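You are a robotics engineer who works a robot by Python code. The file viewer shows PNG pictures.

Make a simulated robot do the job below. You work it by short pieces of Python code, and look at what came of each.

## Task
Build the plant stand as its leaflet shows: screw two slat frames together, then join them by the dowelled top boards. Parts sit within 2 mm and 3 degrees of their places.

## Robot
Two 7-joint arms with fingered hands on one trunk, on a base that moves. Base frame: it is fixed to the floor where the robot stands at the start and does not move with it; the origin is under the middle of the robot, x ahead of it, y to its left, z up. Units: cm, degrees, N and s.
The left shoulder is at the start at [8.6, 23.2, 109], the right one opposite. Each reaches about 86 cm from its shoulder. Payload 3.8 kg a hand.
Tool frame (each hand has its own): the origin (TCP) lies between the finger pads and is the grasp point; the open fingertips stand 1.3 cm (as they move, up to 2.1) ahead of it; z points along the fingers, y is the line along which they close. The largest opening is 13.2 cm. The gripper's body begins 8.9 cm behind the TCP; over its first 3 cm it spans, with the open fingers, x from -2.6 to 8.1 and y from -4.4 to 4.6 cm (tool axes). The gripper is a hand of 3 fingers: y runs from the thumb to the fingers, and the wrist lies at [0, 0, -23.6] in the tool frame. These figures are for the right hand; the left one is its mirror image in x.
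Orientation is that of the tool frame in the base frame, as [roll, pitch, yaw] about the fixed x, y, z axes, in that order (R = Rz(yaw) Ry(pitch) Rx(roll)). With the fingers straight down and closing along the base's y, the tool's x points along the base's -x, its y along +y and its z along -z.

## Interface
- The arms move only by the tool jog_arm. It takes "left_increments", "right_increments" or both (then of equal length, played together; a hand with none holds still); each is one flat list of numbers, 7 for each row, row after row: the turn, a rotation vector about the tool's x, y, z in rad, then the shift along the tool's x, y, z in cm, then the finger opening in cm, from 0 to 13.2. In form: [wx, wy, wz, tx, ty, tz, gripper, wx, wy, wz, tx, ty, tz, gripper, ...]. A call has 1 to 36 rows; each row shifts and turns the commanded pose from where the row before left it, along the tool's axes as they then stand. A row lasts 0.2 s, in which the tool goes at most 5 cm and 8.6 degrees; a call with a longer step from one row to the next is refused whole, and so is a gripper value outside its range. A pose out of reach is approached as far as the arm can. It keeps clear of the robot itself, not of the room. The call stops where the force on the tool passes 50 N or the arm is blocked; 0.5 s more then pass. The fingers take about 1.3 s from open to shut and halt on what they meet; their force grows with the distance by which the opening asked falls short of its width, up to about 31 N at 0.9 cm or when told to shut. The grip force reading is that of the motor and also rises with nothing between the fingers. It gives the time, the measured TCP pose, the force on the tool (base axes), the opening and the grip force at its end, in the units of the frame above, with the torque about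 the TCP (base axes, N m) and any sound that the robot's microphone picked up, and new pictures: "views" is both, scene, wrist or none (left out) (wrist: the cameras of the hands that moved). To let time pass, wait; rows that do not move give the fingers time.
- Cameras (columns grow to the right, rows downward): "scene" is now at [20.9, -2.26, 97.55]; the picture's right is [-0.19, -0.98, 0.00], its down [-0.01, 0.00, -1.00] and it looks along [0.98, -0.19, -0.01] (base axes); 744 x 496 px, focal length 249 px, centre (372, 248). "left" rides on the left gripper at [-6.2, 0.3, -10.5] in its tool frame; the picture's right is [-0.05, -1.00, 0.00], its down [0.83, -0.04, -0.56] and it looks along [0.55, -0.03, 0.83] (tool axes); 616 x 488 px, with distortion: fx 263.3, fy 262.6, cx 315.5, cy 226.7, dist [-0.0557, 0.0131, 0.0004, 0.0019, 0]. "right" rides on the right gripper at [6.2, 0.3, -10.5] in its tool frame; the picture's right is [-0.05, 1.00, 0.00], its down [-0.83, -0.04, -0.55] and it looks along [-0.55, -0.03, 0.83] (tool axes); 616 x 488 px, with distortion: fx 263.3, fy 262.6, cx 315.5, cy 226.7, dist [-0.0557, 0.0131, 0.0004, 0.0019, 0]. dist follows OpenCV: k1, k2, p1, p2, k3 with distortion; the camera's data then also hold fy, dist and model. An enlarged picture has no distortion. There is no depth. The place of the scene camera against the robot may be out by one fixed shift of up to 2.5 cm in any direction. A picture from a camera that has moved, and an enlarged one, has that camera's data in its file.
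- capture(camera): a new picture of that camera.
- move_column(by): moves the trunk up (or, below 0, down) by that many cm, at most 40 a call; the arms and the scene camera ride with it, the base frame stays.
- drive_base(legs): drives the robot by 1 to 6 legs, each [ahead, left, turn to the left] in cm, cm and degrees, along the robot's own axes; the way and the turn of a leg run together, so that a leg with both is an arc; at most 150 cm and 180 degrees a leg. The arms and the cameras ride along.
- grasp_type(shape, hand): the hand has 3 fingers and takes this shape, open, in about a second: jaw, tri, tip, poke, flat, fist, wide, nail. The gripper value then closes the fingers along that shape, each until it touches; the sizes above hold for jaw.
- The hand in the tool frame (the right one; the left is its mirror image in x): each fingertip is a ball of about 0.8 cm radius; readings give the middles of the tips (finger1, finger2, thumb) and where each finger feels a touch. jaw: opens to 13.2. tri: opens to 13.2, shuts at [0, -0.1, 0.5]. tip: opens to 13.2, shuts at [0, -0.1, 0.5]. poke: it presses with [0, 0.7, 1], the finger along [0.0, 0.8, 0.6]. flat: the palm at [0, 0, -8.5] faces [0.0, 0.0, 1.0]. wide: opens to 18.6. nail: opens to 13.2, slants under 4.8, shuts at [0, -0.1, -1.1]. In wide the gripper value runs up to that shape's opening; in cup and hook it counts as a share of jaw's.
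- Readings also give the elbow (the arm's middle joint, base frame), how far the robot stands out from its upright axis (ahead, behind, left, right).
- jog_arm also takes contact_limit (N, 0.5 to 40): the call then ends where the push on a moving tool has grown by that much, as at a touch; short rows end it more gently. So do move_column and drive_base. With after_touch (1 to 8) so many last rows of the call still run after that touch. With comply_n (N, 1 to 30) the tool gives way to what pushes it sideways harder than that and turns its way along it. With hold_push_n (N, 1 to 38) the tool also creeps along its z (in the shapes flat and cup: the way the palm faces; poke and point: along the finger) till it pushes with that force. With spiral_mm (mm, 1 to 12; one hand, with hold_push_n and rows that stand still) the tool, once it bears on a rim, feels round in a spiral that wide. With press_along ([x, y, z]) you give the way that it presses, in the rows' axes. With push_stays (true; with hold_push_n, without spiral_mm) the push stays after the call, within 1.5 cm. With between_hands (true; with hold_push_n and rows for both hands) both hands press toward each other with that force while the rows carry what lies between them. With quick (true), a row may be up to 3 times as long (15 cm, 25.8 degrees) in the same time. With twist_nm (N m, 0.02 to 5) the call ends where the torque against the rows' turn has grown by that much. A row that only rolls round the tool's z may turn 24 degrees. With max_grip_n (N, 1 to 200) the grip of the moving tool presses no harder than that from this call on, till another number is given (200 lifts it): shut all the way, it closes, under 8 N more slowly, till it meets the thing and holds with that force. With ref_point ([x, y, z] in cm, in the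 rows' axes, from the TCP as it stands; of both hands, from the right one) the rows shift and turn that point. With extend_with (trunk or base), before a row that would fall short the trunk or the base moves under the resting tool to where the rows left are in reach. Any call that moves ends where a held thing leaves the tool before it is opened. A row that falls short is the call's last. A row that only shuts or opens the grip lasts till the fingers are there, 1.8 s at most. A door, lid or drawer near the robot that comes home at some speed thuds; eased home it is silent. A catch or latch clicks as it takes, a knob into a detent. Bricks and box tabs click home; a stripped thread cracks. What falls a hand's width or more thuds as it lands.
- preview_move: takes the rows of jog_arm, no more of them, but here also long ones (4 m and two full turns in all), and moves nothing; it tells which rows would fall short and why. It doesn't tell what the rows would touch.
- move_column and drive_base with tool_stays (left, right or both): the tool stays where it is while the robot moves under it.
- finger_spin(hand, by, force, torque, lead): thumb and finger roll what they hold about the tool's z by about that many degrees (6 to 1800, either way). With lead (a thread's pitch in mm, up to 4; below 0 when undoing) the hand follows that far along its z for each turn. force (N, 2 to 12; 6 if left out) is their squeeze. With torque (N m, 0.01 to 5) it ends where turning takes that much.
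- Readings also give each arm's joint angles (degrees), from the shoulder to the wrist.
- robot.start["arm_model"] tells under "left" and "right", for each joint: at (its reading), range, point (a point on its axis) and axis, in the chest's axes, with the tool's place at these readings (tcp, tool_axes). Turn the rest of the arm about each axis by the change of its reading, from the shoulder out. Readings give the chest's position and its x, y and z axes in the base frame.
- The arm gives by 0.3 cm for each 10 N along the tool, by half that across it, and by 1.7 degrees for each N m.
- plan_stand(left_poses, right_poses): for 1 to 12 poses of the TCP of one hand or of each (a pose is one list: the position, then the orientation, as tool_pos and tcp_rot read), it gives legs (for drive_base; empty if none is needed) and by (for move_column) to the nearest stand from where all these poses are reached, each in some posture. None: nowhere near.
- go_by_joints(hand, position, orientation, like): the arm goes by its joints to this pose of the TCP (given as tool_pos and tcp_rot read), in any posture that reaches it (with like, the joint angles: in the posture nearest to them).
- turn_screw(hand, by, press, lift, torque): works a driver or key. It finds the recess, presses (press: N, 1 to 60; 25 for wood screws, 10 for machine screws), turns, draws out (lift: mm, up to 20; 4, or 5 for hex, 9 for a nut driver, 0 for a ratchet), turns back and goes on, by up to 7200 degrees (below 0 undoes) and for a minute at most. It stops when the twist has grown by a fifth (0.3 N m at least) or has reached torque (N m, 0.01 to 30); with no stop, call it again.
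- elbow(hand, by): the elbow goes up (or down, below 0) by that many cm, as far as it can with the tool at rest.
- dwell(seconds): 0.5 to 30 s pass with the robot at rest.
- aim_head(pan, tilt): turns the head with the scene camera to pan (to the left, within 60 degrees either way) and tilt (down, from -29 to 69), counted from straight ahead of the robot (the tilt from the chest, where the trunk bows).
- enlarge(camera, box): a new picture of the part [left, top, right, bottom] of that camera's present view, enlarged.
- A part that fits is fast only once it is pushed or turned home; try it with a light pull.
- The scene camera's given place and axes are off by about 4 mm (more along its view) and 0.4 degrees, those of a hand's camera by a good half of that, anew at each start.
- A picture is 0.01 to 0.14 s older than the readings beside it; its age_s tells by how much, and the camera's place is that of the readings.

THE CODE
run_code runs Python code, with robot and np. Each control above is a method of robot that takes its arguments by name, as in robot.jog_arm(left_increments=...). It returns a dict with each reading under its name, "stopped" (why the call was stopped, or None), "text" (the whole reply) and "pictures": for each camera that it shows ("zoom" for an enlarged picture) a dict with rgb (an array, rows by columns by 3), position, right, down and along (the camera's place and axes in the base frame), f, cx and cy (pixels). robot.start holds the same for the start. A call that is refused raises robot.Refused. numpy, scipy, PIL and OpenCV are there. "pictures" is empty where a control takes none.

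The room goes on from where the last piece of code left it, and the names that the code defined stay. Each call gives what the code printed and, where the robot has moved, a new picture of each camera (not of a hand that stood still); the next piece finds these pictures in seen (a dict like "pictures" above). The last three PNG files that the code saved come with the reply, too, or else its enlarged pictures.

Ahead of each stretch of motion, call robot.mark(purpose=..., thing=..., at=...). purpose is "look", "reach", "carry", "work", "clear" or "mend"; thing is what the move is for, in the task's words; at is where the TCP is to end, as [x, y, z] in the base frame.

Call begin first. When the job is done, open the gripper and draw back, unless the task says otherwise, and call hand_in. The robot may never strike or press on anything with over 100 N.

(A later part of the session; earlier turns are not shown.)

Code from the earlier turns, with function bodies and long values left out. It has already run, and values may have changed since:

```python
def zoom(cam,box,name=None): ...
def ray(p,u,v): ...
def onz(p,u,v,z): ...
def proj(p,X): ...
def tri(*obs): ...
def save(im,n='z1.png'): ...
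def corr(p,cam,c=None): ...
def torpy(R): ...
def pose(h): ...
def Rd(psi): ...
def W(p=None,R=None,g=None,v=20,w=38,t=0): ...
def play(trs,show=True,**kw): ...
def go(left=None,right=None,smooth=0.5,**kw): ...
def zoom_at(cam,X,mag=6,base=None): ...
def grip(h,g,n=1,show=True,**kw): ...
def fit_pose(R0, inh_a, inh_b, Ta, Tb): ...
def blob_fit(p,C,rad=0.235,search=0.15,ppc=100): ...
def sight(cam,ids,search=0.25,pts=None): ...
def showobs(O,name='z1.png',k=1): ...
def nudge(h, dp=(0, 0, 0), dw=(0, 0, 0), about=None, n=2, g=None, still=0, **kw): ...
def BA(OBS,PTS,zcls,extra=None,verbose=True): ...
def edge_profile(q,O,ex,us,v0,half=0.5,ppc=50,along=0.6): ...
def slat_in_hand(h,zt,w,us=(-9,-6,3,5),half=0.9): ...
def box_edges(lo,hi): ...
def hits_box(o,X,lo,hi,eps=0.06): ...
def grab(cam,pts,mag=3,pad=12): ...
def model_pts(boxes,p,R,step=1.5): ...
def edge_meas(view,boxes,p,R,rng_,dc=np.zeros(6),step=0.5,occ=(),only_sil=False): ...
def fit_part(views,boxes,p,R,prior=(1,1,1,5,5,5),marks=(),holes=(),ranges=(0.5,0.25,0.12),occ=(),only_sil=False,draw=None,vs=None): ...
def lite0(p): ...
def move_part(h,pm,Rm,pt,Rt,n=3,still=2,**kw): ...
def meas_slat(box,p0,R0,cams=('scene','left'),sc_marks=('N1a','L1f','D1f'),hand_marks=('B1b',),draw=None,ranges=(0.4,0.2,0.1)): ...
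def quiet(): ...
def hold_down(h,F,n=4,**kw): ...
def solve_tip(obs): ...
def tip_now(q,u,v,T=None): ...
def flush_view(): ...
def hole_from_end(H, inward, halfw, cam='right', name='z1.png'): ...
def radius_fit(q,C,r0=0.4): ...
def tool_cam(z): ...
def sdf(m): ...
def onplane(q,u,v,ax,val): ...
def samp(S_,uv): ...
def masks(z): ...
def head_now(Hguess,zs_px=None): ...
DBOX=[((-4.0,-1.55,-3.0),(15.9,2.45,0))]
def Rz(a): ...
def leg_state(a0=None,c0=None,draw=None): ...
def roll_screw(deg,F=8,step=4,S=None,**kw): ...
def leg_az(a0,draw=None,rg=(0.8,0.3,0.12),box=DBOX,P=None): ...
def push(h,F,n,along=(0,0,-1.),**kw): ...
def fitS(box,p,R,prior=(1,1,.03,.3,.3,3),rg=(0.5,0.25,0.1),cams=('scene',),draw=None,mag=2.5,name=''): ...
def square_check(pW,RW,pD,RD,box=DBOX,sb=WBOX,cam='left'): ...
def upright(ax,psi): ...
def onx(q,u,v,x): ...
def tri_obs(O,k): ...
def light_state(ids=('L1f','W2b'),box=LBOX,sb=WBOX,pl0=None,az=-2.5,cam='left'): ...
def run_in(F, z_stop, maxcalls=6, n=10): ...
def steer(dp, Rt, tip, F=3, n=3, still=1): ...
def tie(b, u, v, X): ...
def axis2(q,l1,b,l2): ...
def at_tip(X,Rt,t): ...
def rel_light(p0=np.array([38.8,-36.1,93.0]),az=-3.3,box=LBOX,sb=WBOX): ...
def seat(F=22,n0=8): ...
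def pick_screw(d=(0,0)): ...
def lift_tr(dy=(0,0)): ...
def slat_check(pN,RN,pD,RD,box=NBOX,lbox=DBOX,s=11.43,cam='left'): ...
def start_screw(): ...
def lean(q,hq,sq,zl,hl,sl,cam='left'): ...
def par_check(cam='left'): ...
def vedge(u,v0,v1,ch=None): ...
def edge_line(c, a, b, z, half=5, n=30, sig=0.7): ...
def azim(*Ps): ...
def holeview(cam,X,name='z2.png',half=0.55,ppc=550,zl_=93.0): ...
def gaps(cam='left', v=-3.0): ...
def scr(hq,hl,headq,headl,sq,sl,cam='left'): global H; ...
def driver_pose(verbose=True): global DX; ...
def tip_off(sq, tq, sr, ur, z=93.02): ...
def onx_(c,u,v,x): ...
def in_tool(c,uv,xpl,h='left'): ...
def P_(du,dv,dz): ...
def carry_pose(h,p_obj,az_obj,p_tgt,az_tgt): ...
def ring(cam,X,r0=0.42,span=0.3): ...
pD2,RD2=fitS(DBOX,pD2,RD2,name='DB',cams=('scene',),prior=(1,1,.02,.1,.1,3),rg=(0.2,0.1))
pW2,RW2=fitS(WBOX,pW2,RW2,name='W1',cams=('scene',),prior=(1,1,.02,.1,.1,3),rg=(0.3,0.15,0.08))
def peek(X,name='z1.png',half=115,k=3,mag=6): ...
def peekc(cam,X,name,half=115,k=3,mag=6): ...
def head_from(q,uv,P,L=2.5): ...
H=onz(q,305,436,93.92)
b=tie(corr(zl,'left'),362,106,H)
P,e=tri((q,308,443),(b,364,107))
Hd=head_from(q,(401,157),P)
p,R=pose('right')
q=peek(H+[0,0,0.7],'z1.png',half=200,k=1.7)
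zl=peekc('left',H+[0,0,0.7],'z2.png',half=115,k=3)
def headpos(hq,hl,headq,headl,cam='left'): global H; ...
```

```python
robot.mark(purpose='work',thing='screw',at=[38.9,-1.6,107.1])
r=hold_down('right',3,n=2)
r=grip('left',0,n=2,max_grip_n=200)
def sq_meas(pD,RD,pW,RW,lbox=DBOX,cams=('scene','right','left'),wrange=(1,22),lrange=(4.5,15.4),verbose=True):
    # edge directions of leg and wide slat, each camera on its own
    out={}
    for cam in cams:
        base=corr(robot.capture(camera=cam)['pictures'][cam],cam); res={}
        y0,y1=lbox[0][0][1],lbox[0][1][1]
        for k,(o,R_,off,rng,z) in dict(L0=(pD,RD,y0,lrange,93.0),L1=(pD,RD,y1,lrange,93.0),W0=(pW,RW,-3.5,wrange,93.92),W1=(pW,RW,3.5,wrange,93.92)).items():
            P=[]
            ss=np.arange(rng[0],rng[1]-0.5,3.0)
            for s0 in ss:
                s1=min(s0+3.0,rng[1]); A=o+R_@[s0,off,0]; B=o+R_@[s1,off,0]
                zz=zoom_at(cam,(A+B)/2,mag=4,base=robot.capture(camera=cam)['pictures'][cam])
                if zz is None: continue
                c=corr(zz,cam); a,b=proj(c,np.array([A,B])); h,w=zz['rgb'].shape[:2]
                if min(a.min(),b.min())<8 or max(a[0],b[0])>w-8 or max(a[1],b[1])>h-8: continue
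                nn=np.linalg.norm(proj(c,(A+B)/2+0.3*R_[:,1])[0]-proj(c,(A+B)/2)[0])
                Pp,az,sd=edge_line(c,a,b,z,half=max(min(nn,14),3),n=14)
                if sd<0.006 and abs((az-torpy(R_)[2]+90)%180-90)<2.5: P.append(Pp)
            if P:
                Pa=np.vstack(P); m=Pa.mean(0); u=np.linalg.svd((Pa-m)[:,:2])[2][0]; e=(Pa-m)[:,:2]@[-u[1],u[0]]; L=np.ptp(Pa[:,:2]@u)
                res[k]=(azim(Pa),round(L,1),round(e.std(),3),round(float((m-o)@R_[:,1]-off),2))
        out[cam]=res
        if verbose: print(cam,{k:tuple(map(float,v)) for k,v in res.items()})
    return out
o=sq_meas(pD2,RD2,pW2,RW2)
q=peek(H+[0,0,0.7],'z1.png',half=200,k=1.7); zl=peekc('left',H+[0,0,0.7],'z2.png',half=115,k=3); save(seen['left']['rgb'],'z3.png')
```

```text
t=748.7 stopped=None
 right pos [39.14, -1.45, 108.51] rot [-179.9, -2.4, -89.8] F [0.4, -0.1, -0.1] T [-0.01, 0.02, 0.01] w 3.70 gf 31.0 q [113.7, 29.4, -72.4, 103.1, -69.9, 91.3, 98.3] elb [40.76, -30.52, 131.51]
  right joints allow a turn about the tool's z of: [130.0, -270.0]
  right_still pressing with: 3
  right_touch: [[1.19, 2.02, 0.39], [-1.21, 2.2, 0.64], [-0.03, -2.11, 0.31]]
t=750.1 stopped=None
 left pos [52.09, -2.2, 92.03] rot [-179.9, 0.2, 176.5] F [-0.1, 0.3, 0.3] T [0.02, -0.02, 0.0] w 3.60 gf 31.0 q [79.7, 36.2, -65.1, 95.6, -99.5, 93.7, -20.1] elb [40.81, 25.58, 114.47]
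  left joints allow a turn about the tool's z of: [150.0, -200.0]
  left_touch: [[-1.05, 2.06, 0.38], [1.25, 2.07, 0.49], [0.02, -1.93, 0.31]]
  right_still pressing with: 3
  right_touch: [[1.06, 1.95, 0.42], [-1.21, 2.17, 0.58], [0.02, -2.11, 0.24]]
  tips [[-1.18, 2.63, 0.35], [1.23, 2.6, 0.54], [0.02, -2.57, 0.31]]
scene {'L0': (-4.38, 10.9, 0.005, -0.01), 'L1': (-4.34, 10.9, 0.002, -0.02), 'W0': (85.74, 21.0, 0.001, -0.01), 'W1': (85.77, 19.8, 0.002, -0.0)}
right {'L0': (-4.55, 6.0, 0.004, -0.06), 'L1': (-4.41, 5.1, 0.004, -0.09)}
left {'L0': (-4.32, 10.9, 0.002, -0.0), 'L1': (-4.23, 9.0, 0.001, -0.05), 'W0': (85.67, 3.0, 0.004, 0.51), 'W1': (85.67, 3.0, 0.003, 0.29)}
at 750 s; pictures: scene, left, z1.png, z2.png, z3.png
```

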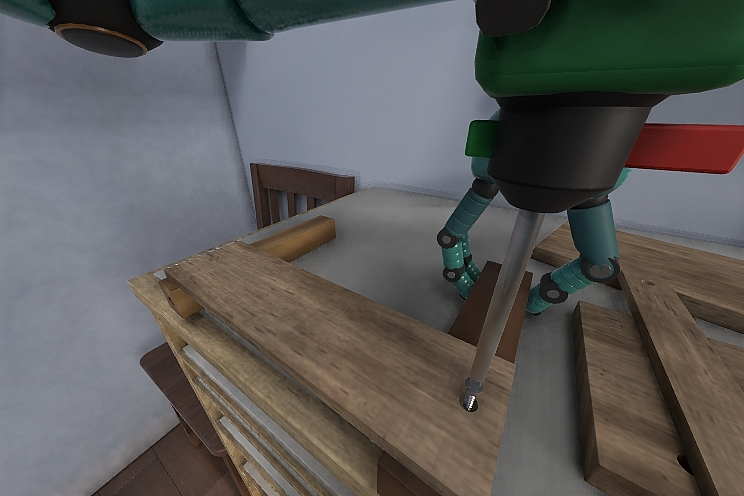

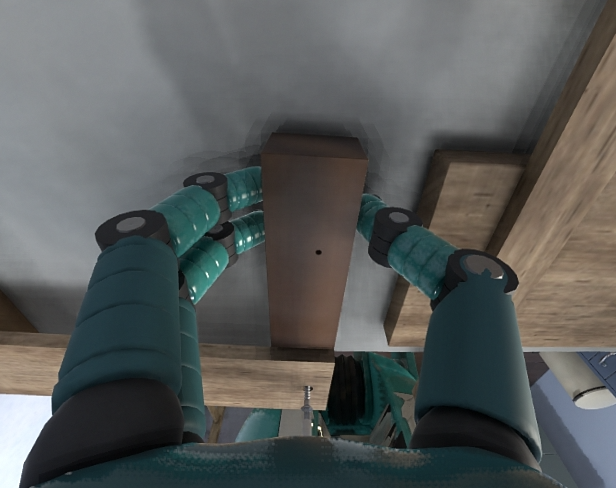

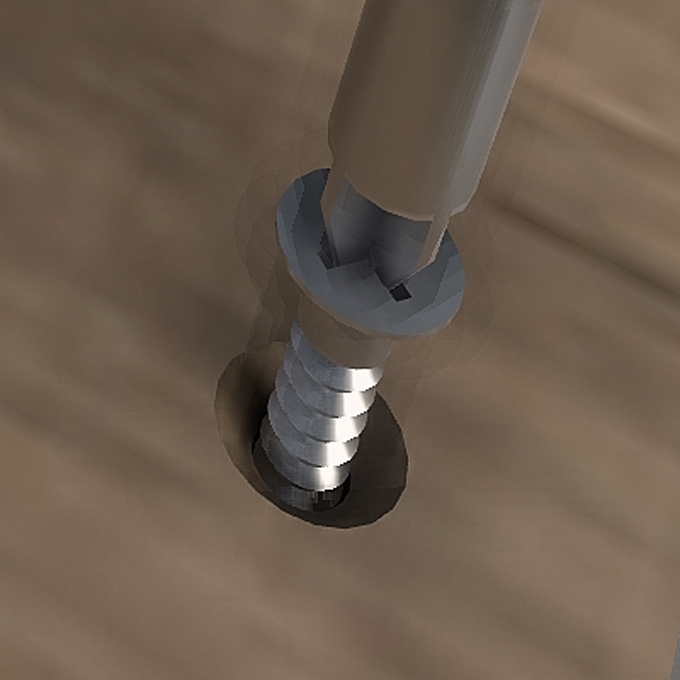

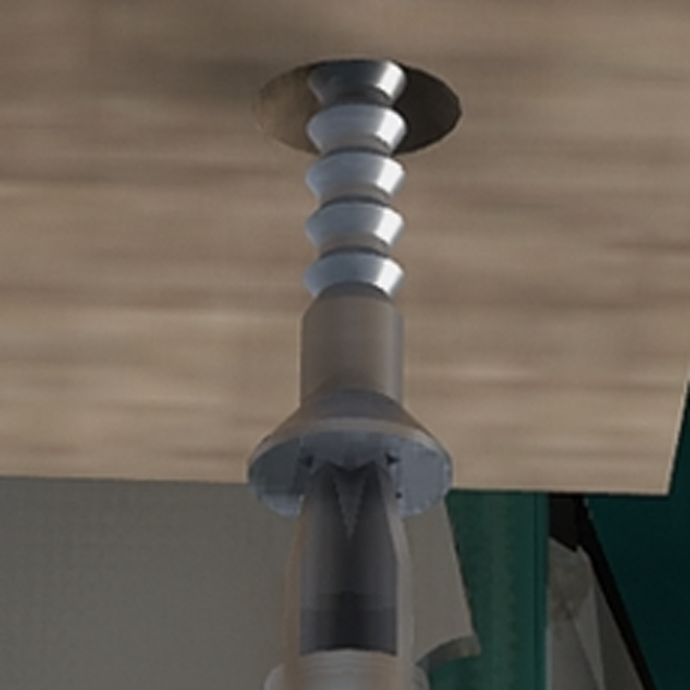

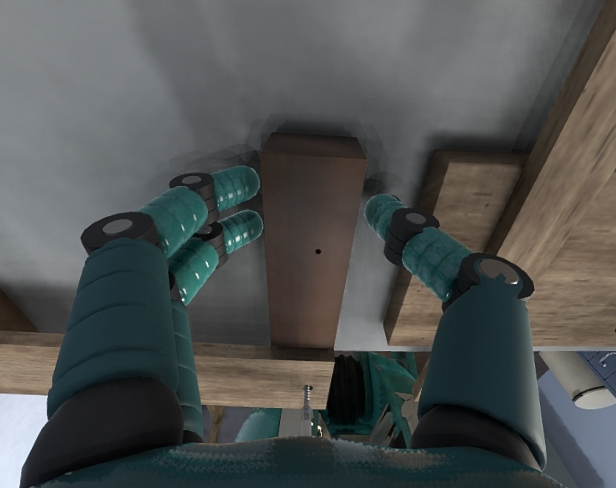

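```python
for F,n in((7,3),(10,4),(13,4)):
    r=push('right',F,n); print(r['time_s'],r['right_tool_pos'],r['right_force'],r['right_wrist_torque'])
q=peek(H+[0,0,0.7],'z1.png',half=200,k=1.7); zl=peekc('left',H+[0,0,0.7],'z2.png',half=115,k=3)
```

```text
750.8 [39.17, -1.46, 108.46] [0.2, 0.0, 4.7] [-0.03, -0.07, 0.01]
751.9 [39.0, -1.63, 108.51] [1.0, -0.1, 6.4] [-0.03, -0.08, 0.01]
753.0 [38.97, -1.62, 108.5] [0.5, -0.1, 8.3] [-0.03, -0.04, 0.02]
at 754 s; pictures: scene, z1.png, z2.png
```

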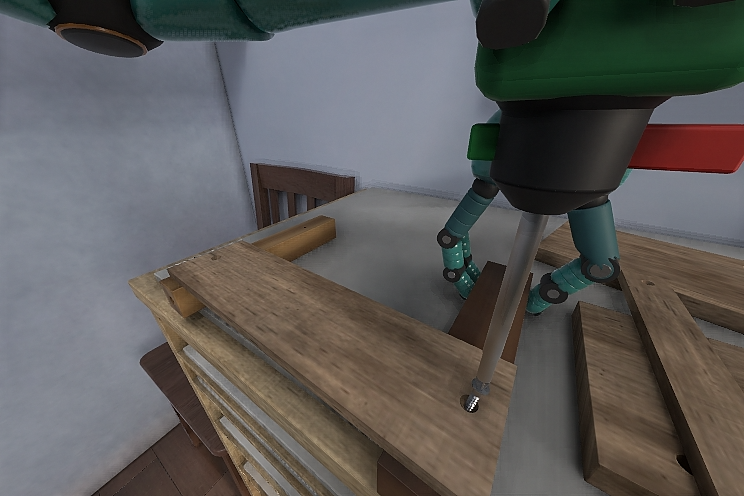

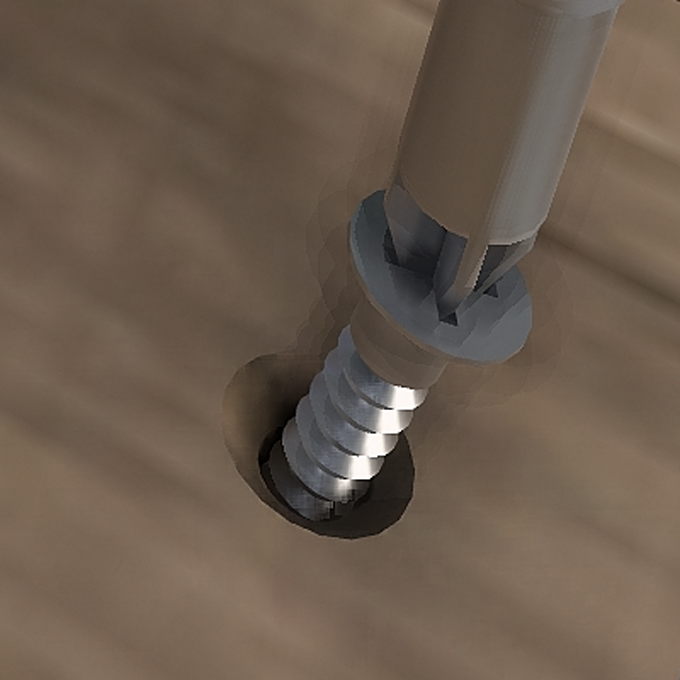

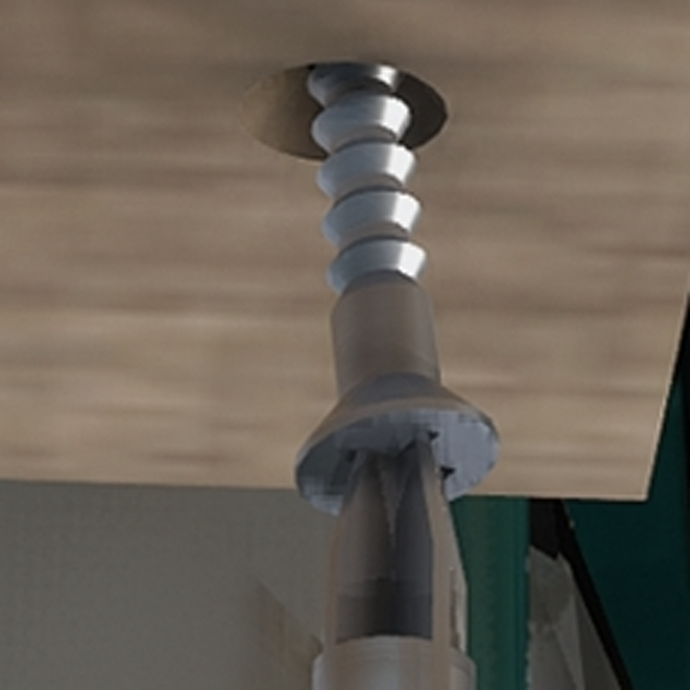

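```python
hd=headpos((318,445),(343,112),(441,277),(397,463))
robot.mark(purpose='mend',thing='screw',at=[39.0,-1.45,108.6])
p,R=pose('right')
r=play({'right':[(p+np.array(d),R,0) for d in((0,0,0),(0,0.05,0.25),(0,0.15,0.42),(0,0.15,0.42))]})
q=peek(H+[0,0,0.7],'z1.png',half=200,k=1.7); zl=peekc('left',H+[0,0,0.7],'z2.png',half=115,k=3)
```

```text
H [38.775 -1.624 93.92 ] head-H [ 0.114 -0.252  1.295] [0.009, 0.009]
t=754.8 stopped=None
 right pos [38.96, -1.35, 108.46] rot [-180.0, -2.4, -89.8] F [0.5, 0.2, 1.0] T [-0.06, -0.02, 0.0] w 3.50 gf 30.8 q [113.8, 29.0, -72.5, 102.9, -70.0, 91.3, 98.4] elb [40.65, -30.22, 131.65]
  right joints allow a turn about the tool's z of: [130.0, -270.0]
  left_touch: [[-1.01, 2.11, 0.55], [1.16, 2.03, 0.54], [0.06, -1.96, 0.26]]
  right_touch: [[1.14, 2.16, 0.35], [-1.12, 2.17, 0.56], [0.04, -2.11, 0.32]]
  right err [-0.01  0.12 -0.46] 0.30 deg
at 755 s; pictures: scene, z1.png, z2.png
```

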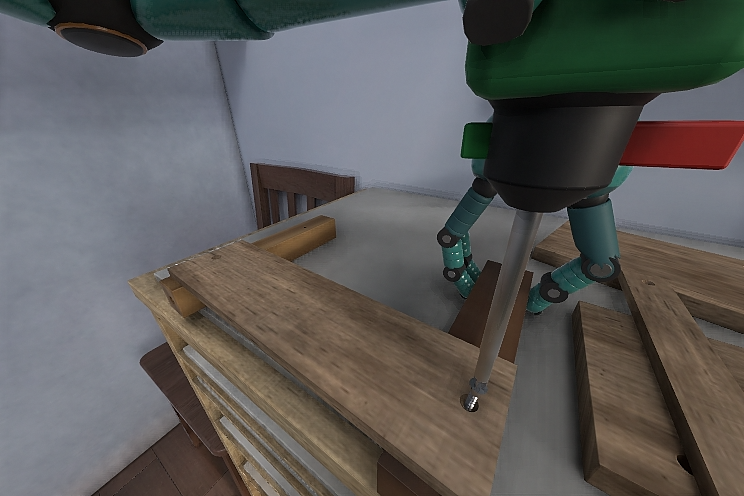

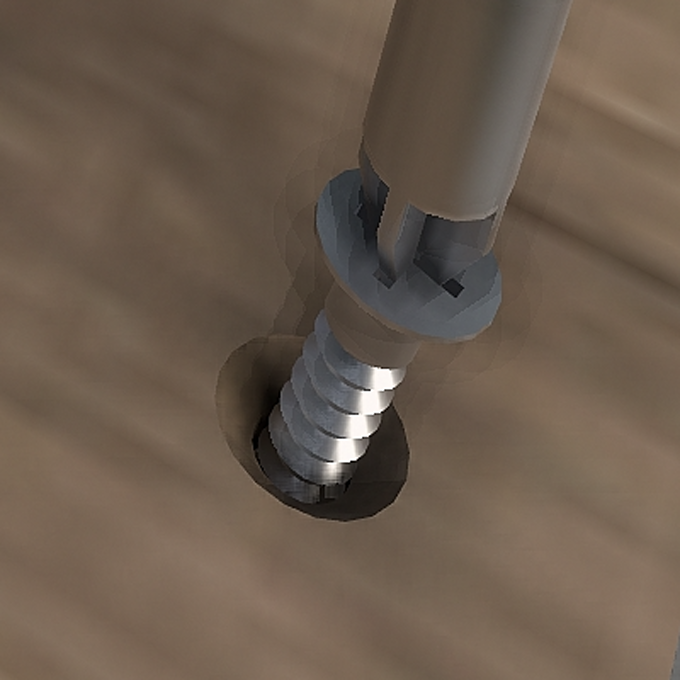

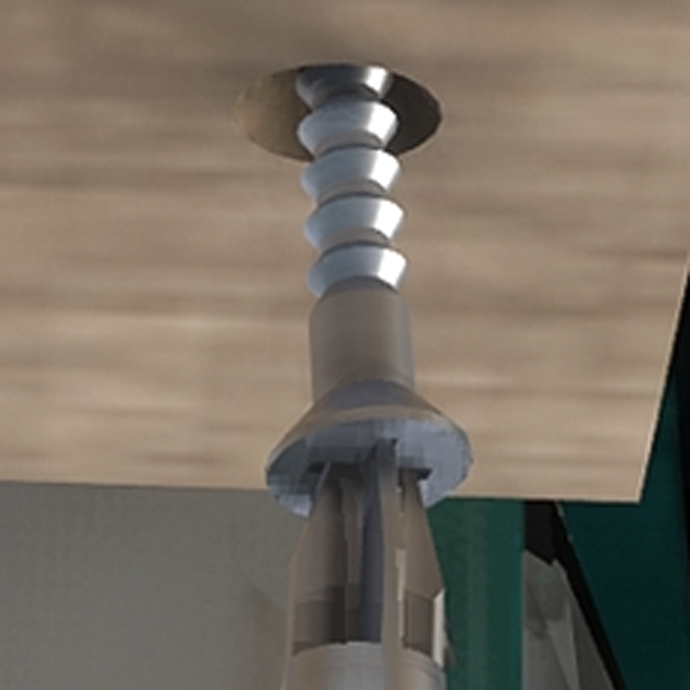

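```python
hd=headpos((312,428),(336,114),(408,254),(368,469))
r=nudge('right',(-0.04,0.06,0.14),n=1,still=2)
q=peek(H+[0,0,0.7],'z1.png',half=200,k=1.7); zl=peekc('left',H+[0,0,0.7],'z2.png',half=115,k=3)
```

```text
H [38.797 -1.616 93.92 ] head-H [ 0.083 -0.158  1.297] [0.002, 0.002]
t=755.7 stopped=None
 right pos [39.01, -1.31, 108.59] rot [180.0, -2.4, -89.8] F [0.8, -0.2, -3.5] T [0.01, 0.0, 0.01] w 3.54 gf 31.8 q [113.8, 29.0, -72.4, 102.9, -69.9, 91.2, 98.4] elb [40.65, -30.22, 131.65]
  right joints allow a turn about the tool's z of: [130.0, -270.0]
  left_touch: [[-1.07, 2.13, 0.51], [1.24, 2.13, 0.47], [-0.01, -1.88, 0.26]]
  right_touch: [[1.12, 2.16, 0.39], [-1.23, 2.17, 0.57], [0.01, -2.05, 0.36]]
  right err [ 0.09 -0.02 -0.01] 0.00 deg
at 756 s; pictures: scene, z1.png, z2.png
```

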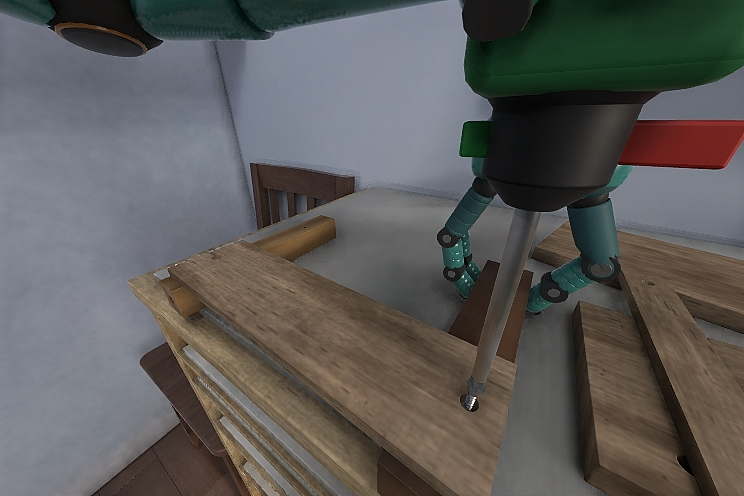

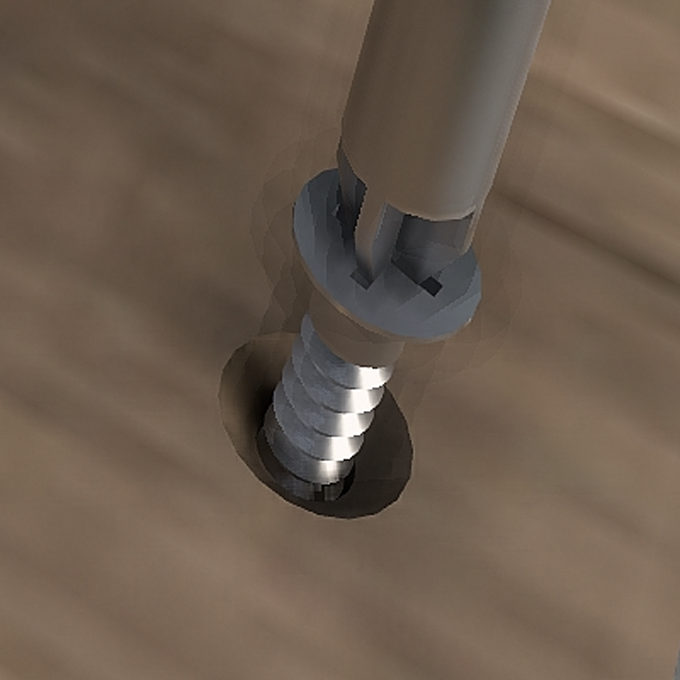

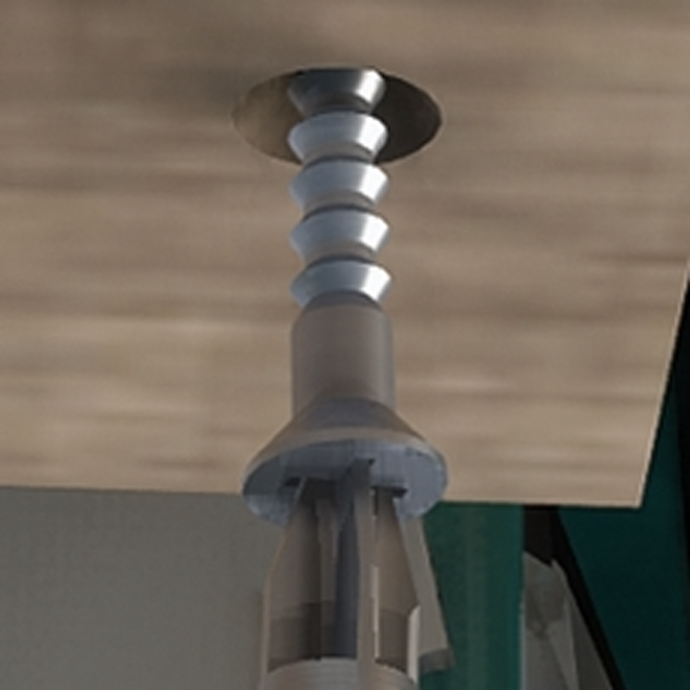

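```python
hd=headpos((315,426),(336,118),(387,255),(345,483))
b=corr(zl,'left'); print('axis by line planes (y only reliable)',axis2(q,((387,255),(312,440)),b,((345,483),(337,90))))
o,d1=ray(b,345,483); _,d2=ray(b,337,90); n=np.cross(d1,d2); n/=np.linalg.norm(n); print('left plane: lean y',-n[2]/n[1], n)
pD2,RD2=fitS(DBOX,pD2,RD2,name='DB',cams=('scene',),prior=(1,1,.02,.1,.1,3),rg=(0.2,0.1))
```

```text
H [38.834 -1.616 93.92 ] head-H [ 0.013 -0.069  1.302] [0.001, 0.001]
axis by line planes (y only reliable) [ 0.053 -0.05   0.997]
left plane: lean y -0.04917365352354623 [-0.018 -0.999 -0.049]
fit n [43] mad [0.007] sd [0.03  0.02  0.018 0.099 0.08  0.081] view corr [[-0.0, 0.01, 0.0, -0.01, -0.0, 0.0]]
DB [38.843 -1.562 92.986] [-0.028 -0.274 -4.396]
at 756 s; pictures: 2079_zoom.png, 2080_zoom.png
```

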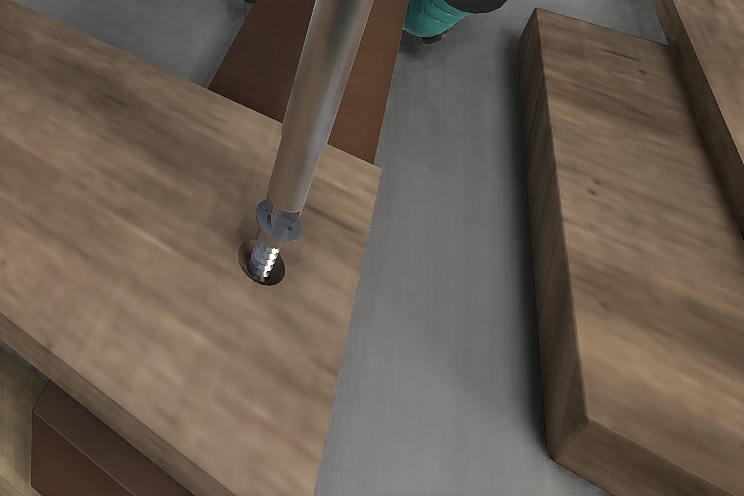

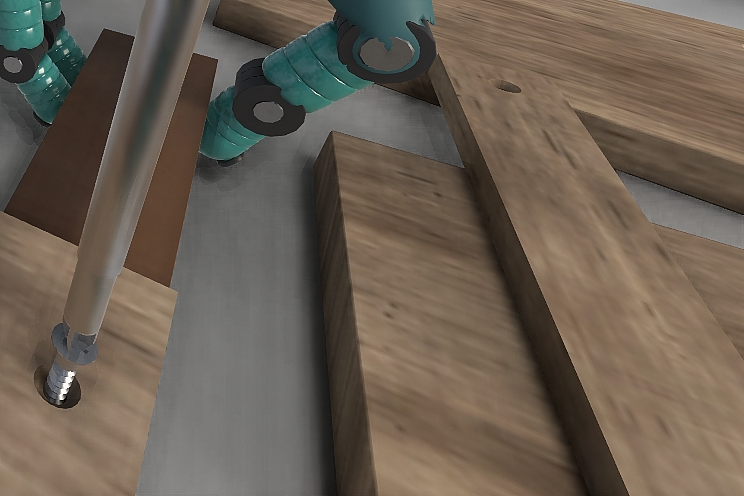

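```python
r=nudge('right',(-0.02,0.115,0.0),n=1,still=2)
q=peek(H+[0,0,0.7],'z1.png',half=200,k=1.7); zl=peekc('left',H+[0,0,0.7],'z2.png',half=115,k=3)
```

```text
t=756.5 stopped=None
 right pos [38.95, -1.19, 108.48] rot [180.0, -2.4, -89.8] F [-0.9, 0.1, -3.6] T [0.01, 0.01, -0.01] w 3.54 gf 30.9 q [113.9, 28.9, -72.4, 102.8, -69.9, 91.3, 98.5] elb [40.65, -30.22, 131.65]
  right joints allow a turn about the tool's z of: [130.0, -270.0]
  left_touch: [[-1.1, 2.07, 0.54], [1.15, 2.03, 0.52], [-0.01, -1.82, 0.27]]
  right_touch: [[1.08, 2.17, 0.42], [-1.16, 2.2, 0.65], [-0.08, -2.1, 0.33]]
  right err [-0.04   0.005 -0.11 ] 0.00 deg
at 757 s; pictures: scene, z1.png, z2.png
```

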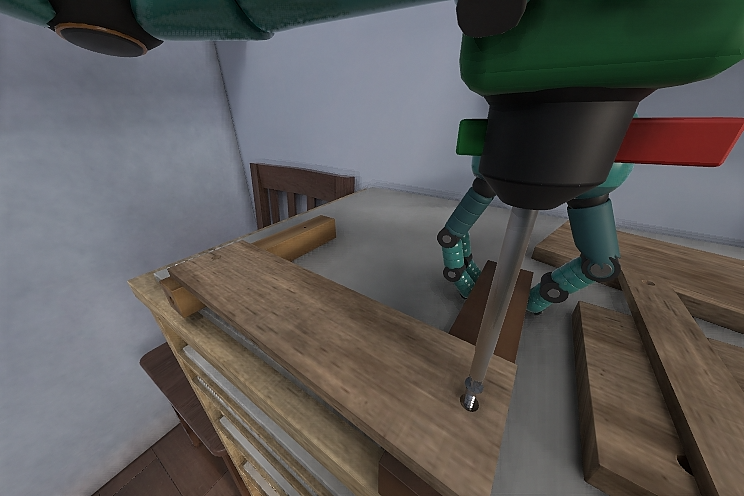

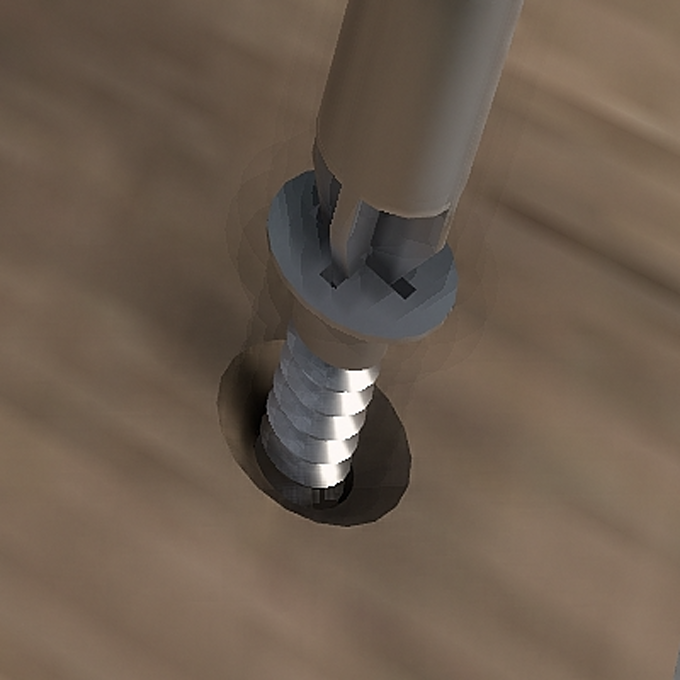

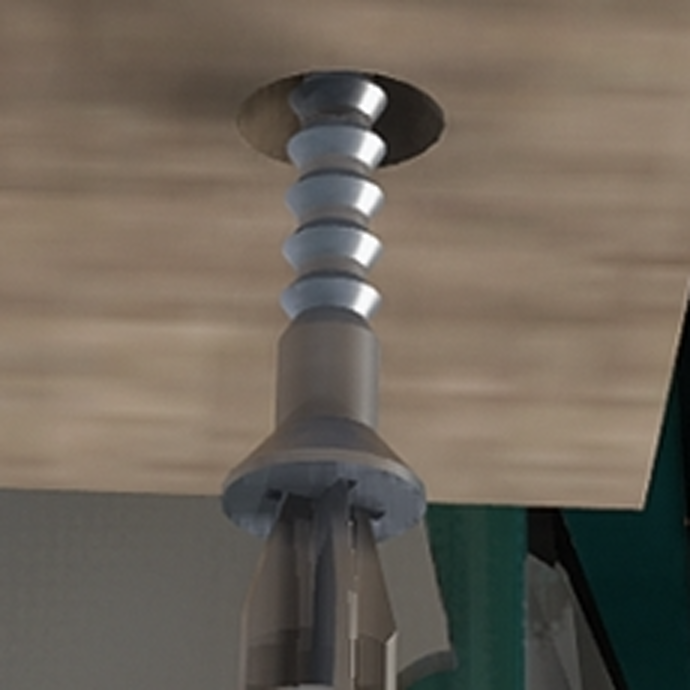

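```python
hd=headpos((314,433),(341,121),(362,256),(324,503))
def lean_y(zl,a,b_):
    b=corr(zl,'left'); n=np.cross(ray(b,*a)[1],ray(b,*b_)[1]); return -n[2]/n[1]
print(lean_y(zl,(324,503),(338.5,99)))
```

```text
H [38.837 -1.62  93.92 ] head-H [-0.039  0.029  1.338] [0.0, 0.0]
0.0104021620703869
at 757 s; pictures: none, as the robot has not moved
```

```python
robot.mark(purpose='work',thing='screw',at=[38.95,-1.2,107.1])
r=push('right',10,5); print(r['time_s'],r['right_tool_pos'],r['right_force'],r['right_wrist_torque'])
q=peek(H+[0,0,0.7],'z1.png',half=200,k=1.7); zl=peekc('left',H+[0,0,0.7],'z2.png',half=115,k=3)
```

```text
757.9 [38.99, -1.28, 108.43] [0.7, 0.5, 6.7] [0.05, -0.15, 0.06]
at 759 s; pictures: scene, z1.png, z2.png
```

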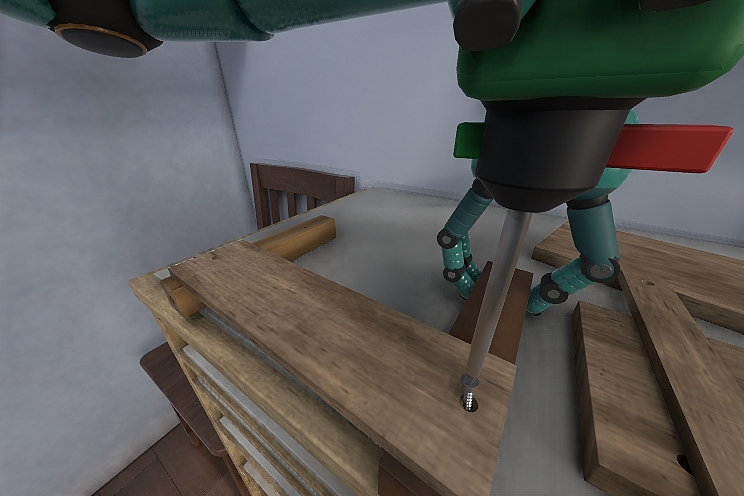

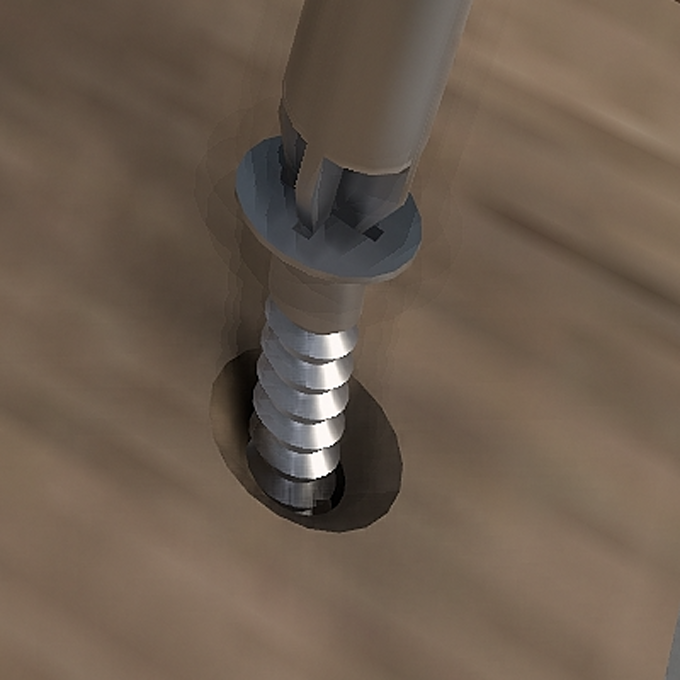

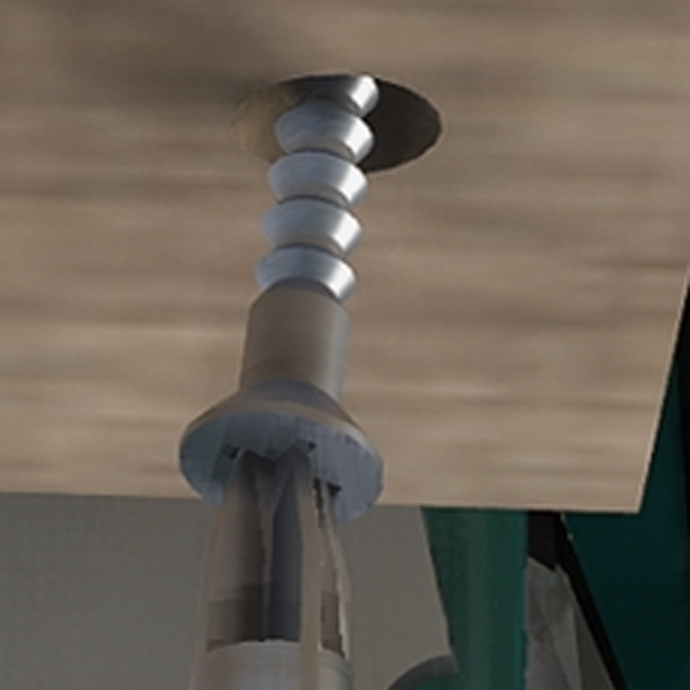

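```python
hd=headpos((306,440),(336,123),(328,207),(281,467))
robot.mark(purpose='mend',thing='wide slat',at=[40.2,12.5,95.2])
p,R=pose('right')
r=play({'right':[(p+np.array(d),R,0) for d in((0,0,0),(-0.03,-0.02,0.25),(-0.06,-0.08,0.42),(-0.08,-0.1,0.45),(-0.08,-0.1,0.45))]})
q=peek(H+[0,0,0.7],'z1.png',half=200,k=1.7); zl=peekc('left',H+[0,0,0.7],'z2.png',half=115,k=3)
```

```text
H [38.79  -1.603 93.92 ] head-H [0.202 0.172 1.302] [0.005, 0.005]
t=760.0 stopped=None
 right pos [38.65, -1.43, 108.59] rot [-179.8, -2.4, -89.8] F [1.0, -0.5, -2.4] T [-0.03, -0.01, 0.02] w 3.49 gf 31.1 q [113.9, 29.1, -72.4, 103.3, -69.9, 91.2, 98.7] elb [40.47, -30.42, 131.66]
  right joints allow a turn about the tool's z of: [130.0, -270.0]
  left_touch: [[-1.08, 2.12, 0.53], [1.2, 2.1, 0.54], [0.04, -1.9, 0.31]]
  right_touch: [[1.13, 2.04, 0.45], [-1.23, 2.19, 0.54], [0.02, -2.02, 0.32]]
  right err [-0.26 -0.05 -0.29] 0.45 deg
at 760 s; pictures: scene, z1.png, z2.png
```

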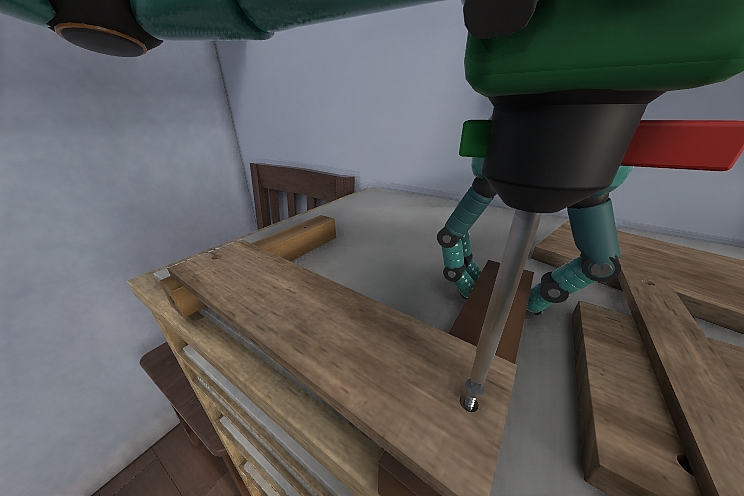

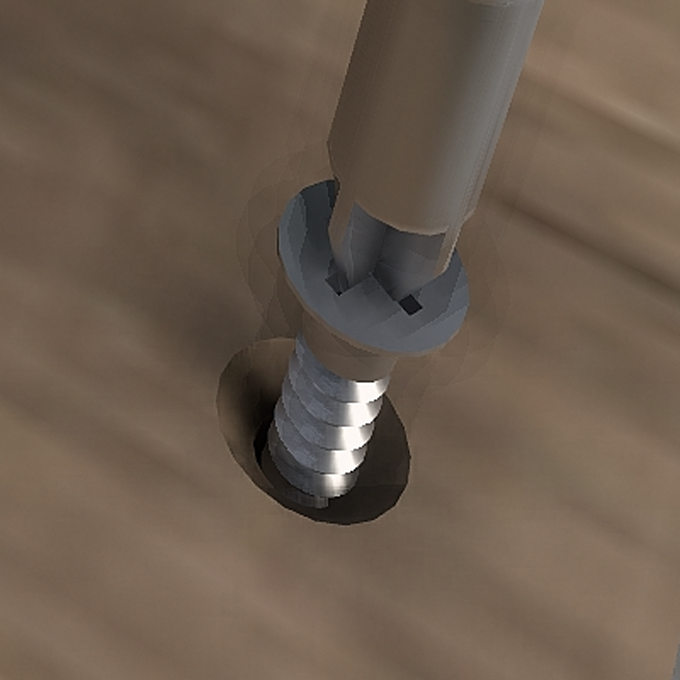

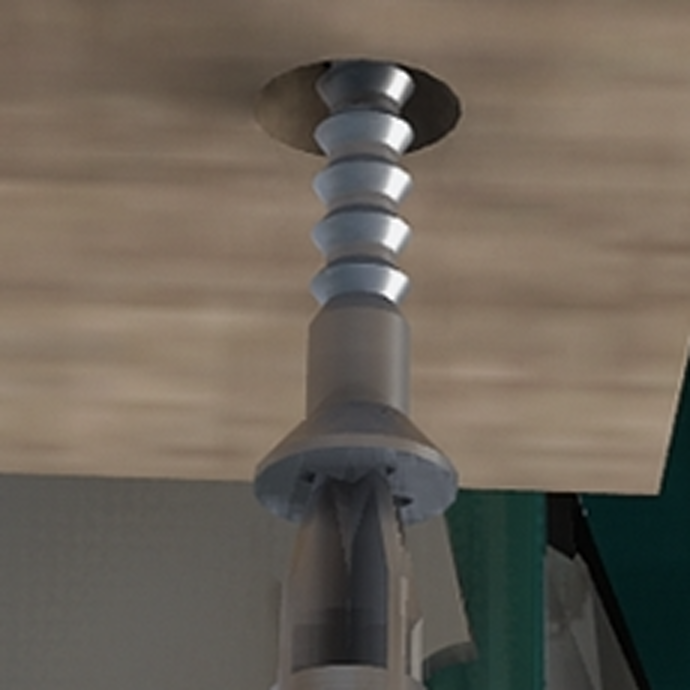

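```python
hd=headpos((314,431),(358,108),(373,267),(356,488)); print(lean_y(zl,(356,488),(365,85)))
p,R=pose('left'); RP2=Rd(215); pp=np.array([40.1,12.5,95.3])
r=grip('left',4.8,show=False)
wl=[W(p+[0,0,3.0],t=0.4),W([49,7,97.5],Rd(195),3.0),W(pp+[0.5,0,1.5],RP2),W(pp+[0,0,0.25],v=6)]
r=go(left=wl)
r=hold_down('left',7,n=3)
q=peek(H+[0,0,0.7],'z1.png',half=200,k=1.7); zl=peekc('left',H+[0,0,0.7],'z2.png',half=140,k=2.5)
```

```text
H [38.81  -1.608 93.92 ] head-H [-0.069 -0.025  1.327] [0.001, 0.001]
-0.0013757646044575524
t=763.8 stopped=None
 left pos [40.07, 12.56, 95.65] rot [180.0, 0.0, -144.8] F [-0.7, 0.4, 0.7] T [-0.01, 0.01, 0.02] w 3.10 gf 0.1 q [67.8, 67.5, -54.9, 132.5, -91.5, 94.3, 23.3] elb [31.01, 41.13, 117.18]
  left joints allow a turn about the tool's z of: [190.0, -150.0]
  right_touch: [[1.12, 2.06, 0.41], [-1.13, 2.19, 0.62], [0.05, -2.12, 0.25]]
  left err [-0.03  0.06  0.1 ] 0.20 deg
t=764.9 stopped=None
 left pos [40.13, 12.54, 95.39] rot [179.9, 0.0, -144.9] F [-0.7, -0.1, 8.4] T [-0.02, 0.0, -0.01] w 3.02 gf 0.1 q [67.5, 67.4, -55.1, 132.3, -92.0, 94.1, 23.1] elb [31.33, 41.18, 116.66]
  left joints allow a turn about the tool's z of: [190.0, -150.0]
  left_still pressing with: 7
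  left_touch: [[-1.06, 2.26, 1.41], [1.19, 2.21, 1.33], [0.02, -2.61, 1.38]]
  right_touch: [[1.07, 2.07, 0.4], [-1.19, 2.27, 0.58], [0.02, -2.04, 0.29]]
at 765 s; pictures: scene, left, z1.png, z2.png
```

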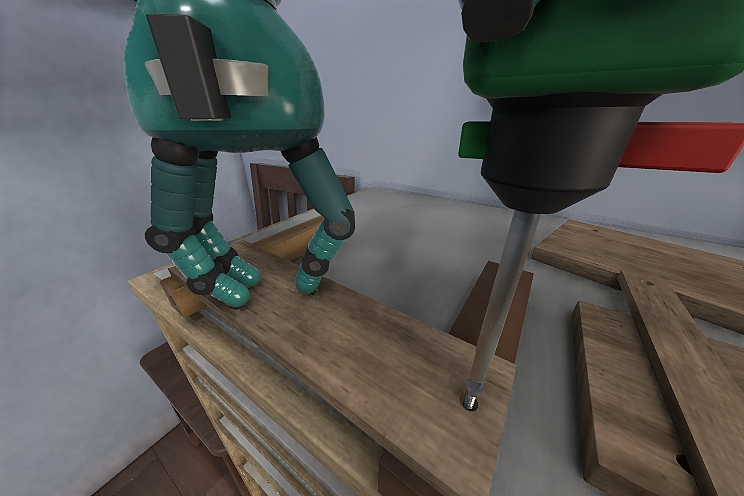

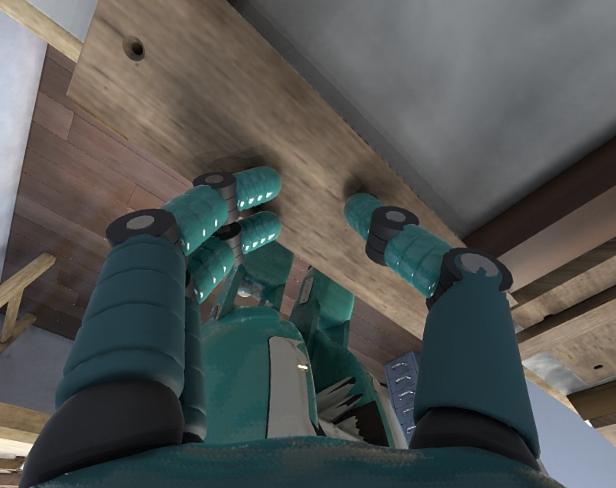

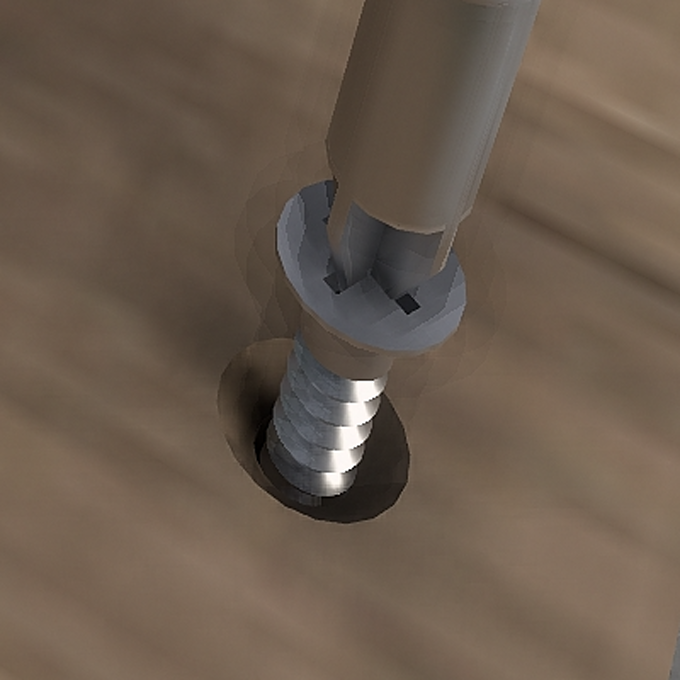

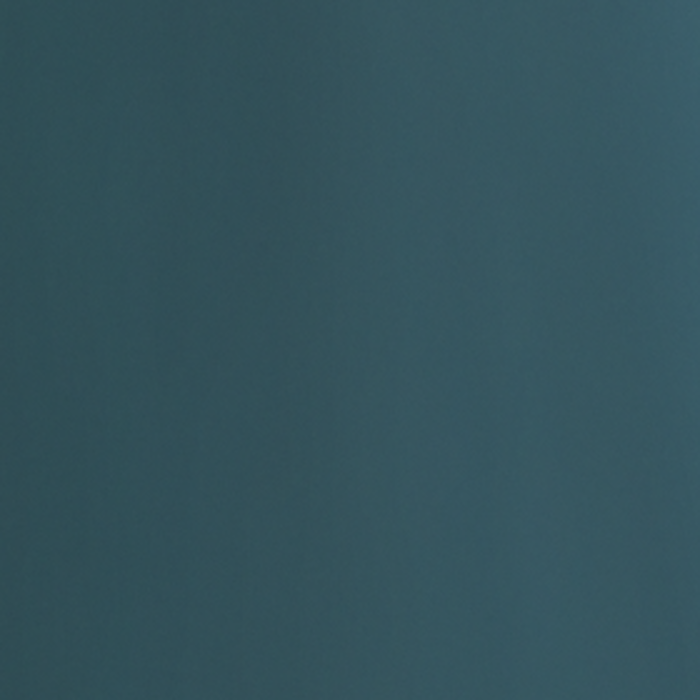

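```python
robot.mark(purpose='work',thing='screw',at=[38.8,-1.4,107.1])
r=push('right',9,5); print(r['time_s'],r['right_tool_pos'],r['right_force'],r['right_wrist_torque'])
q=peek(H+[0,0,0.7],'z1.png',half=200,k=1.7); zr=zoom('right',[262,85,365,166],'z2.png')
```

```text
766.6 [38.87, -1.38, 108.42] [1.2, -0.3, 6.0] [0.01, -0.12, 0.11]
at 767 s; pictures: scene, z1.png, z2.png
```

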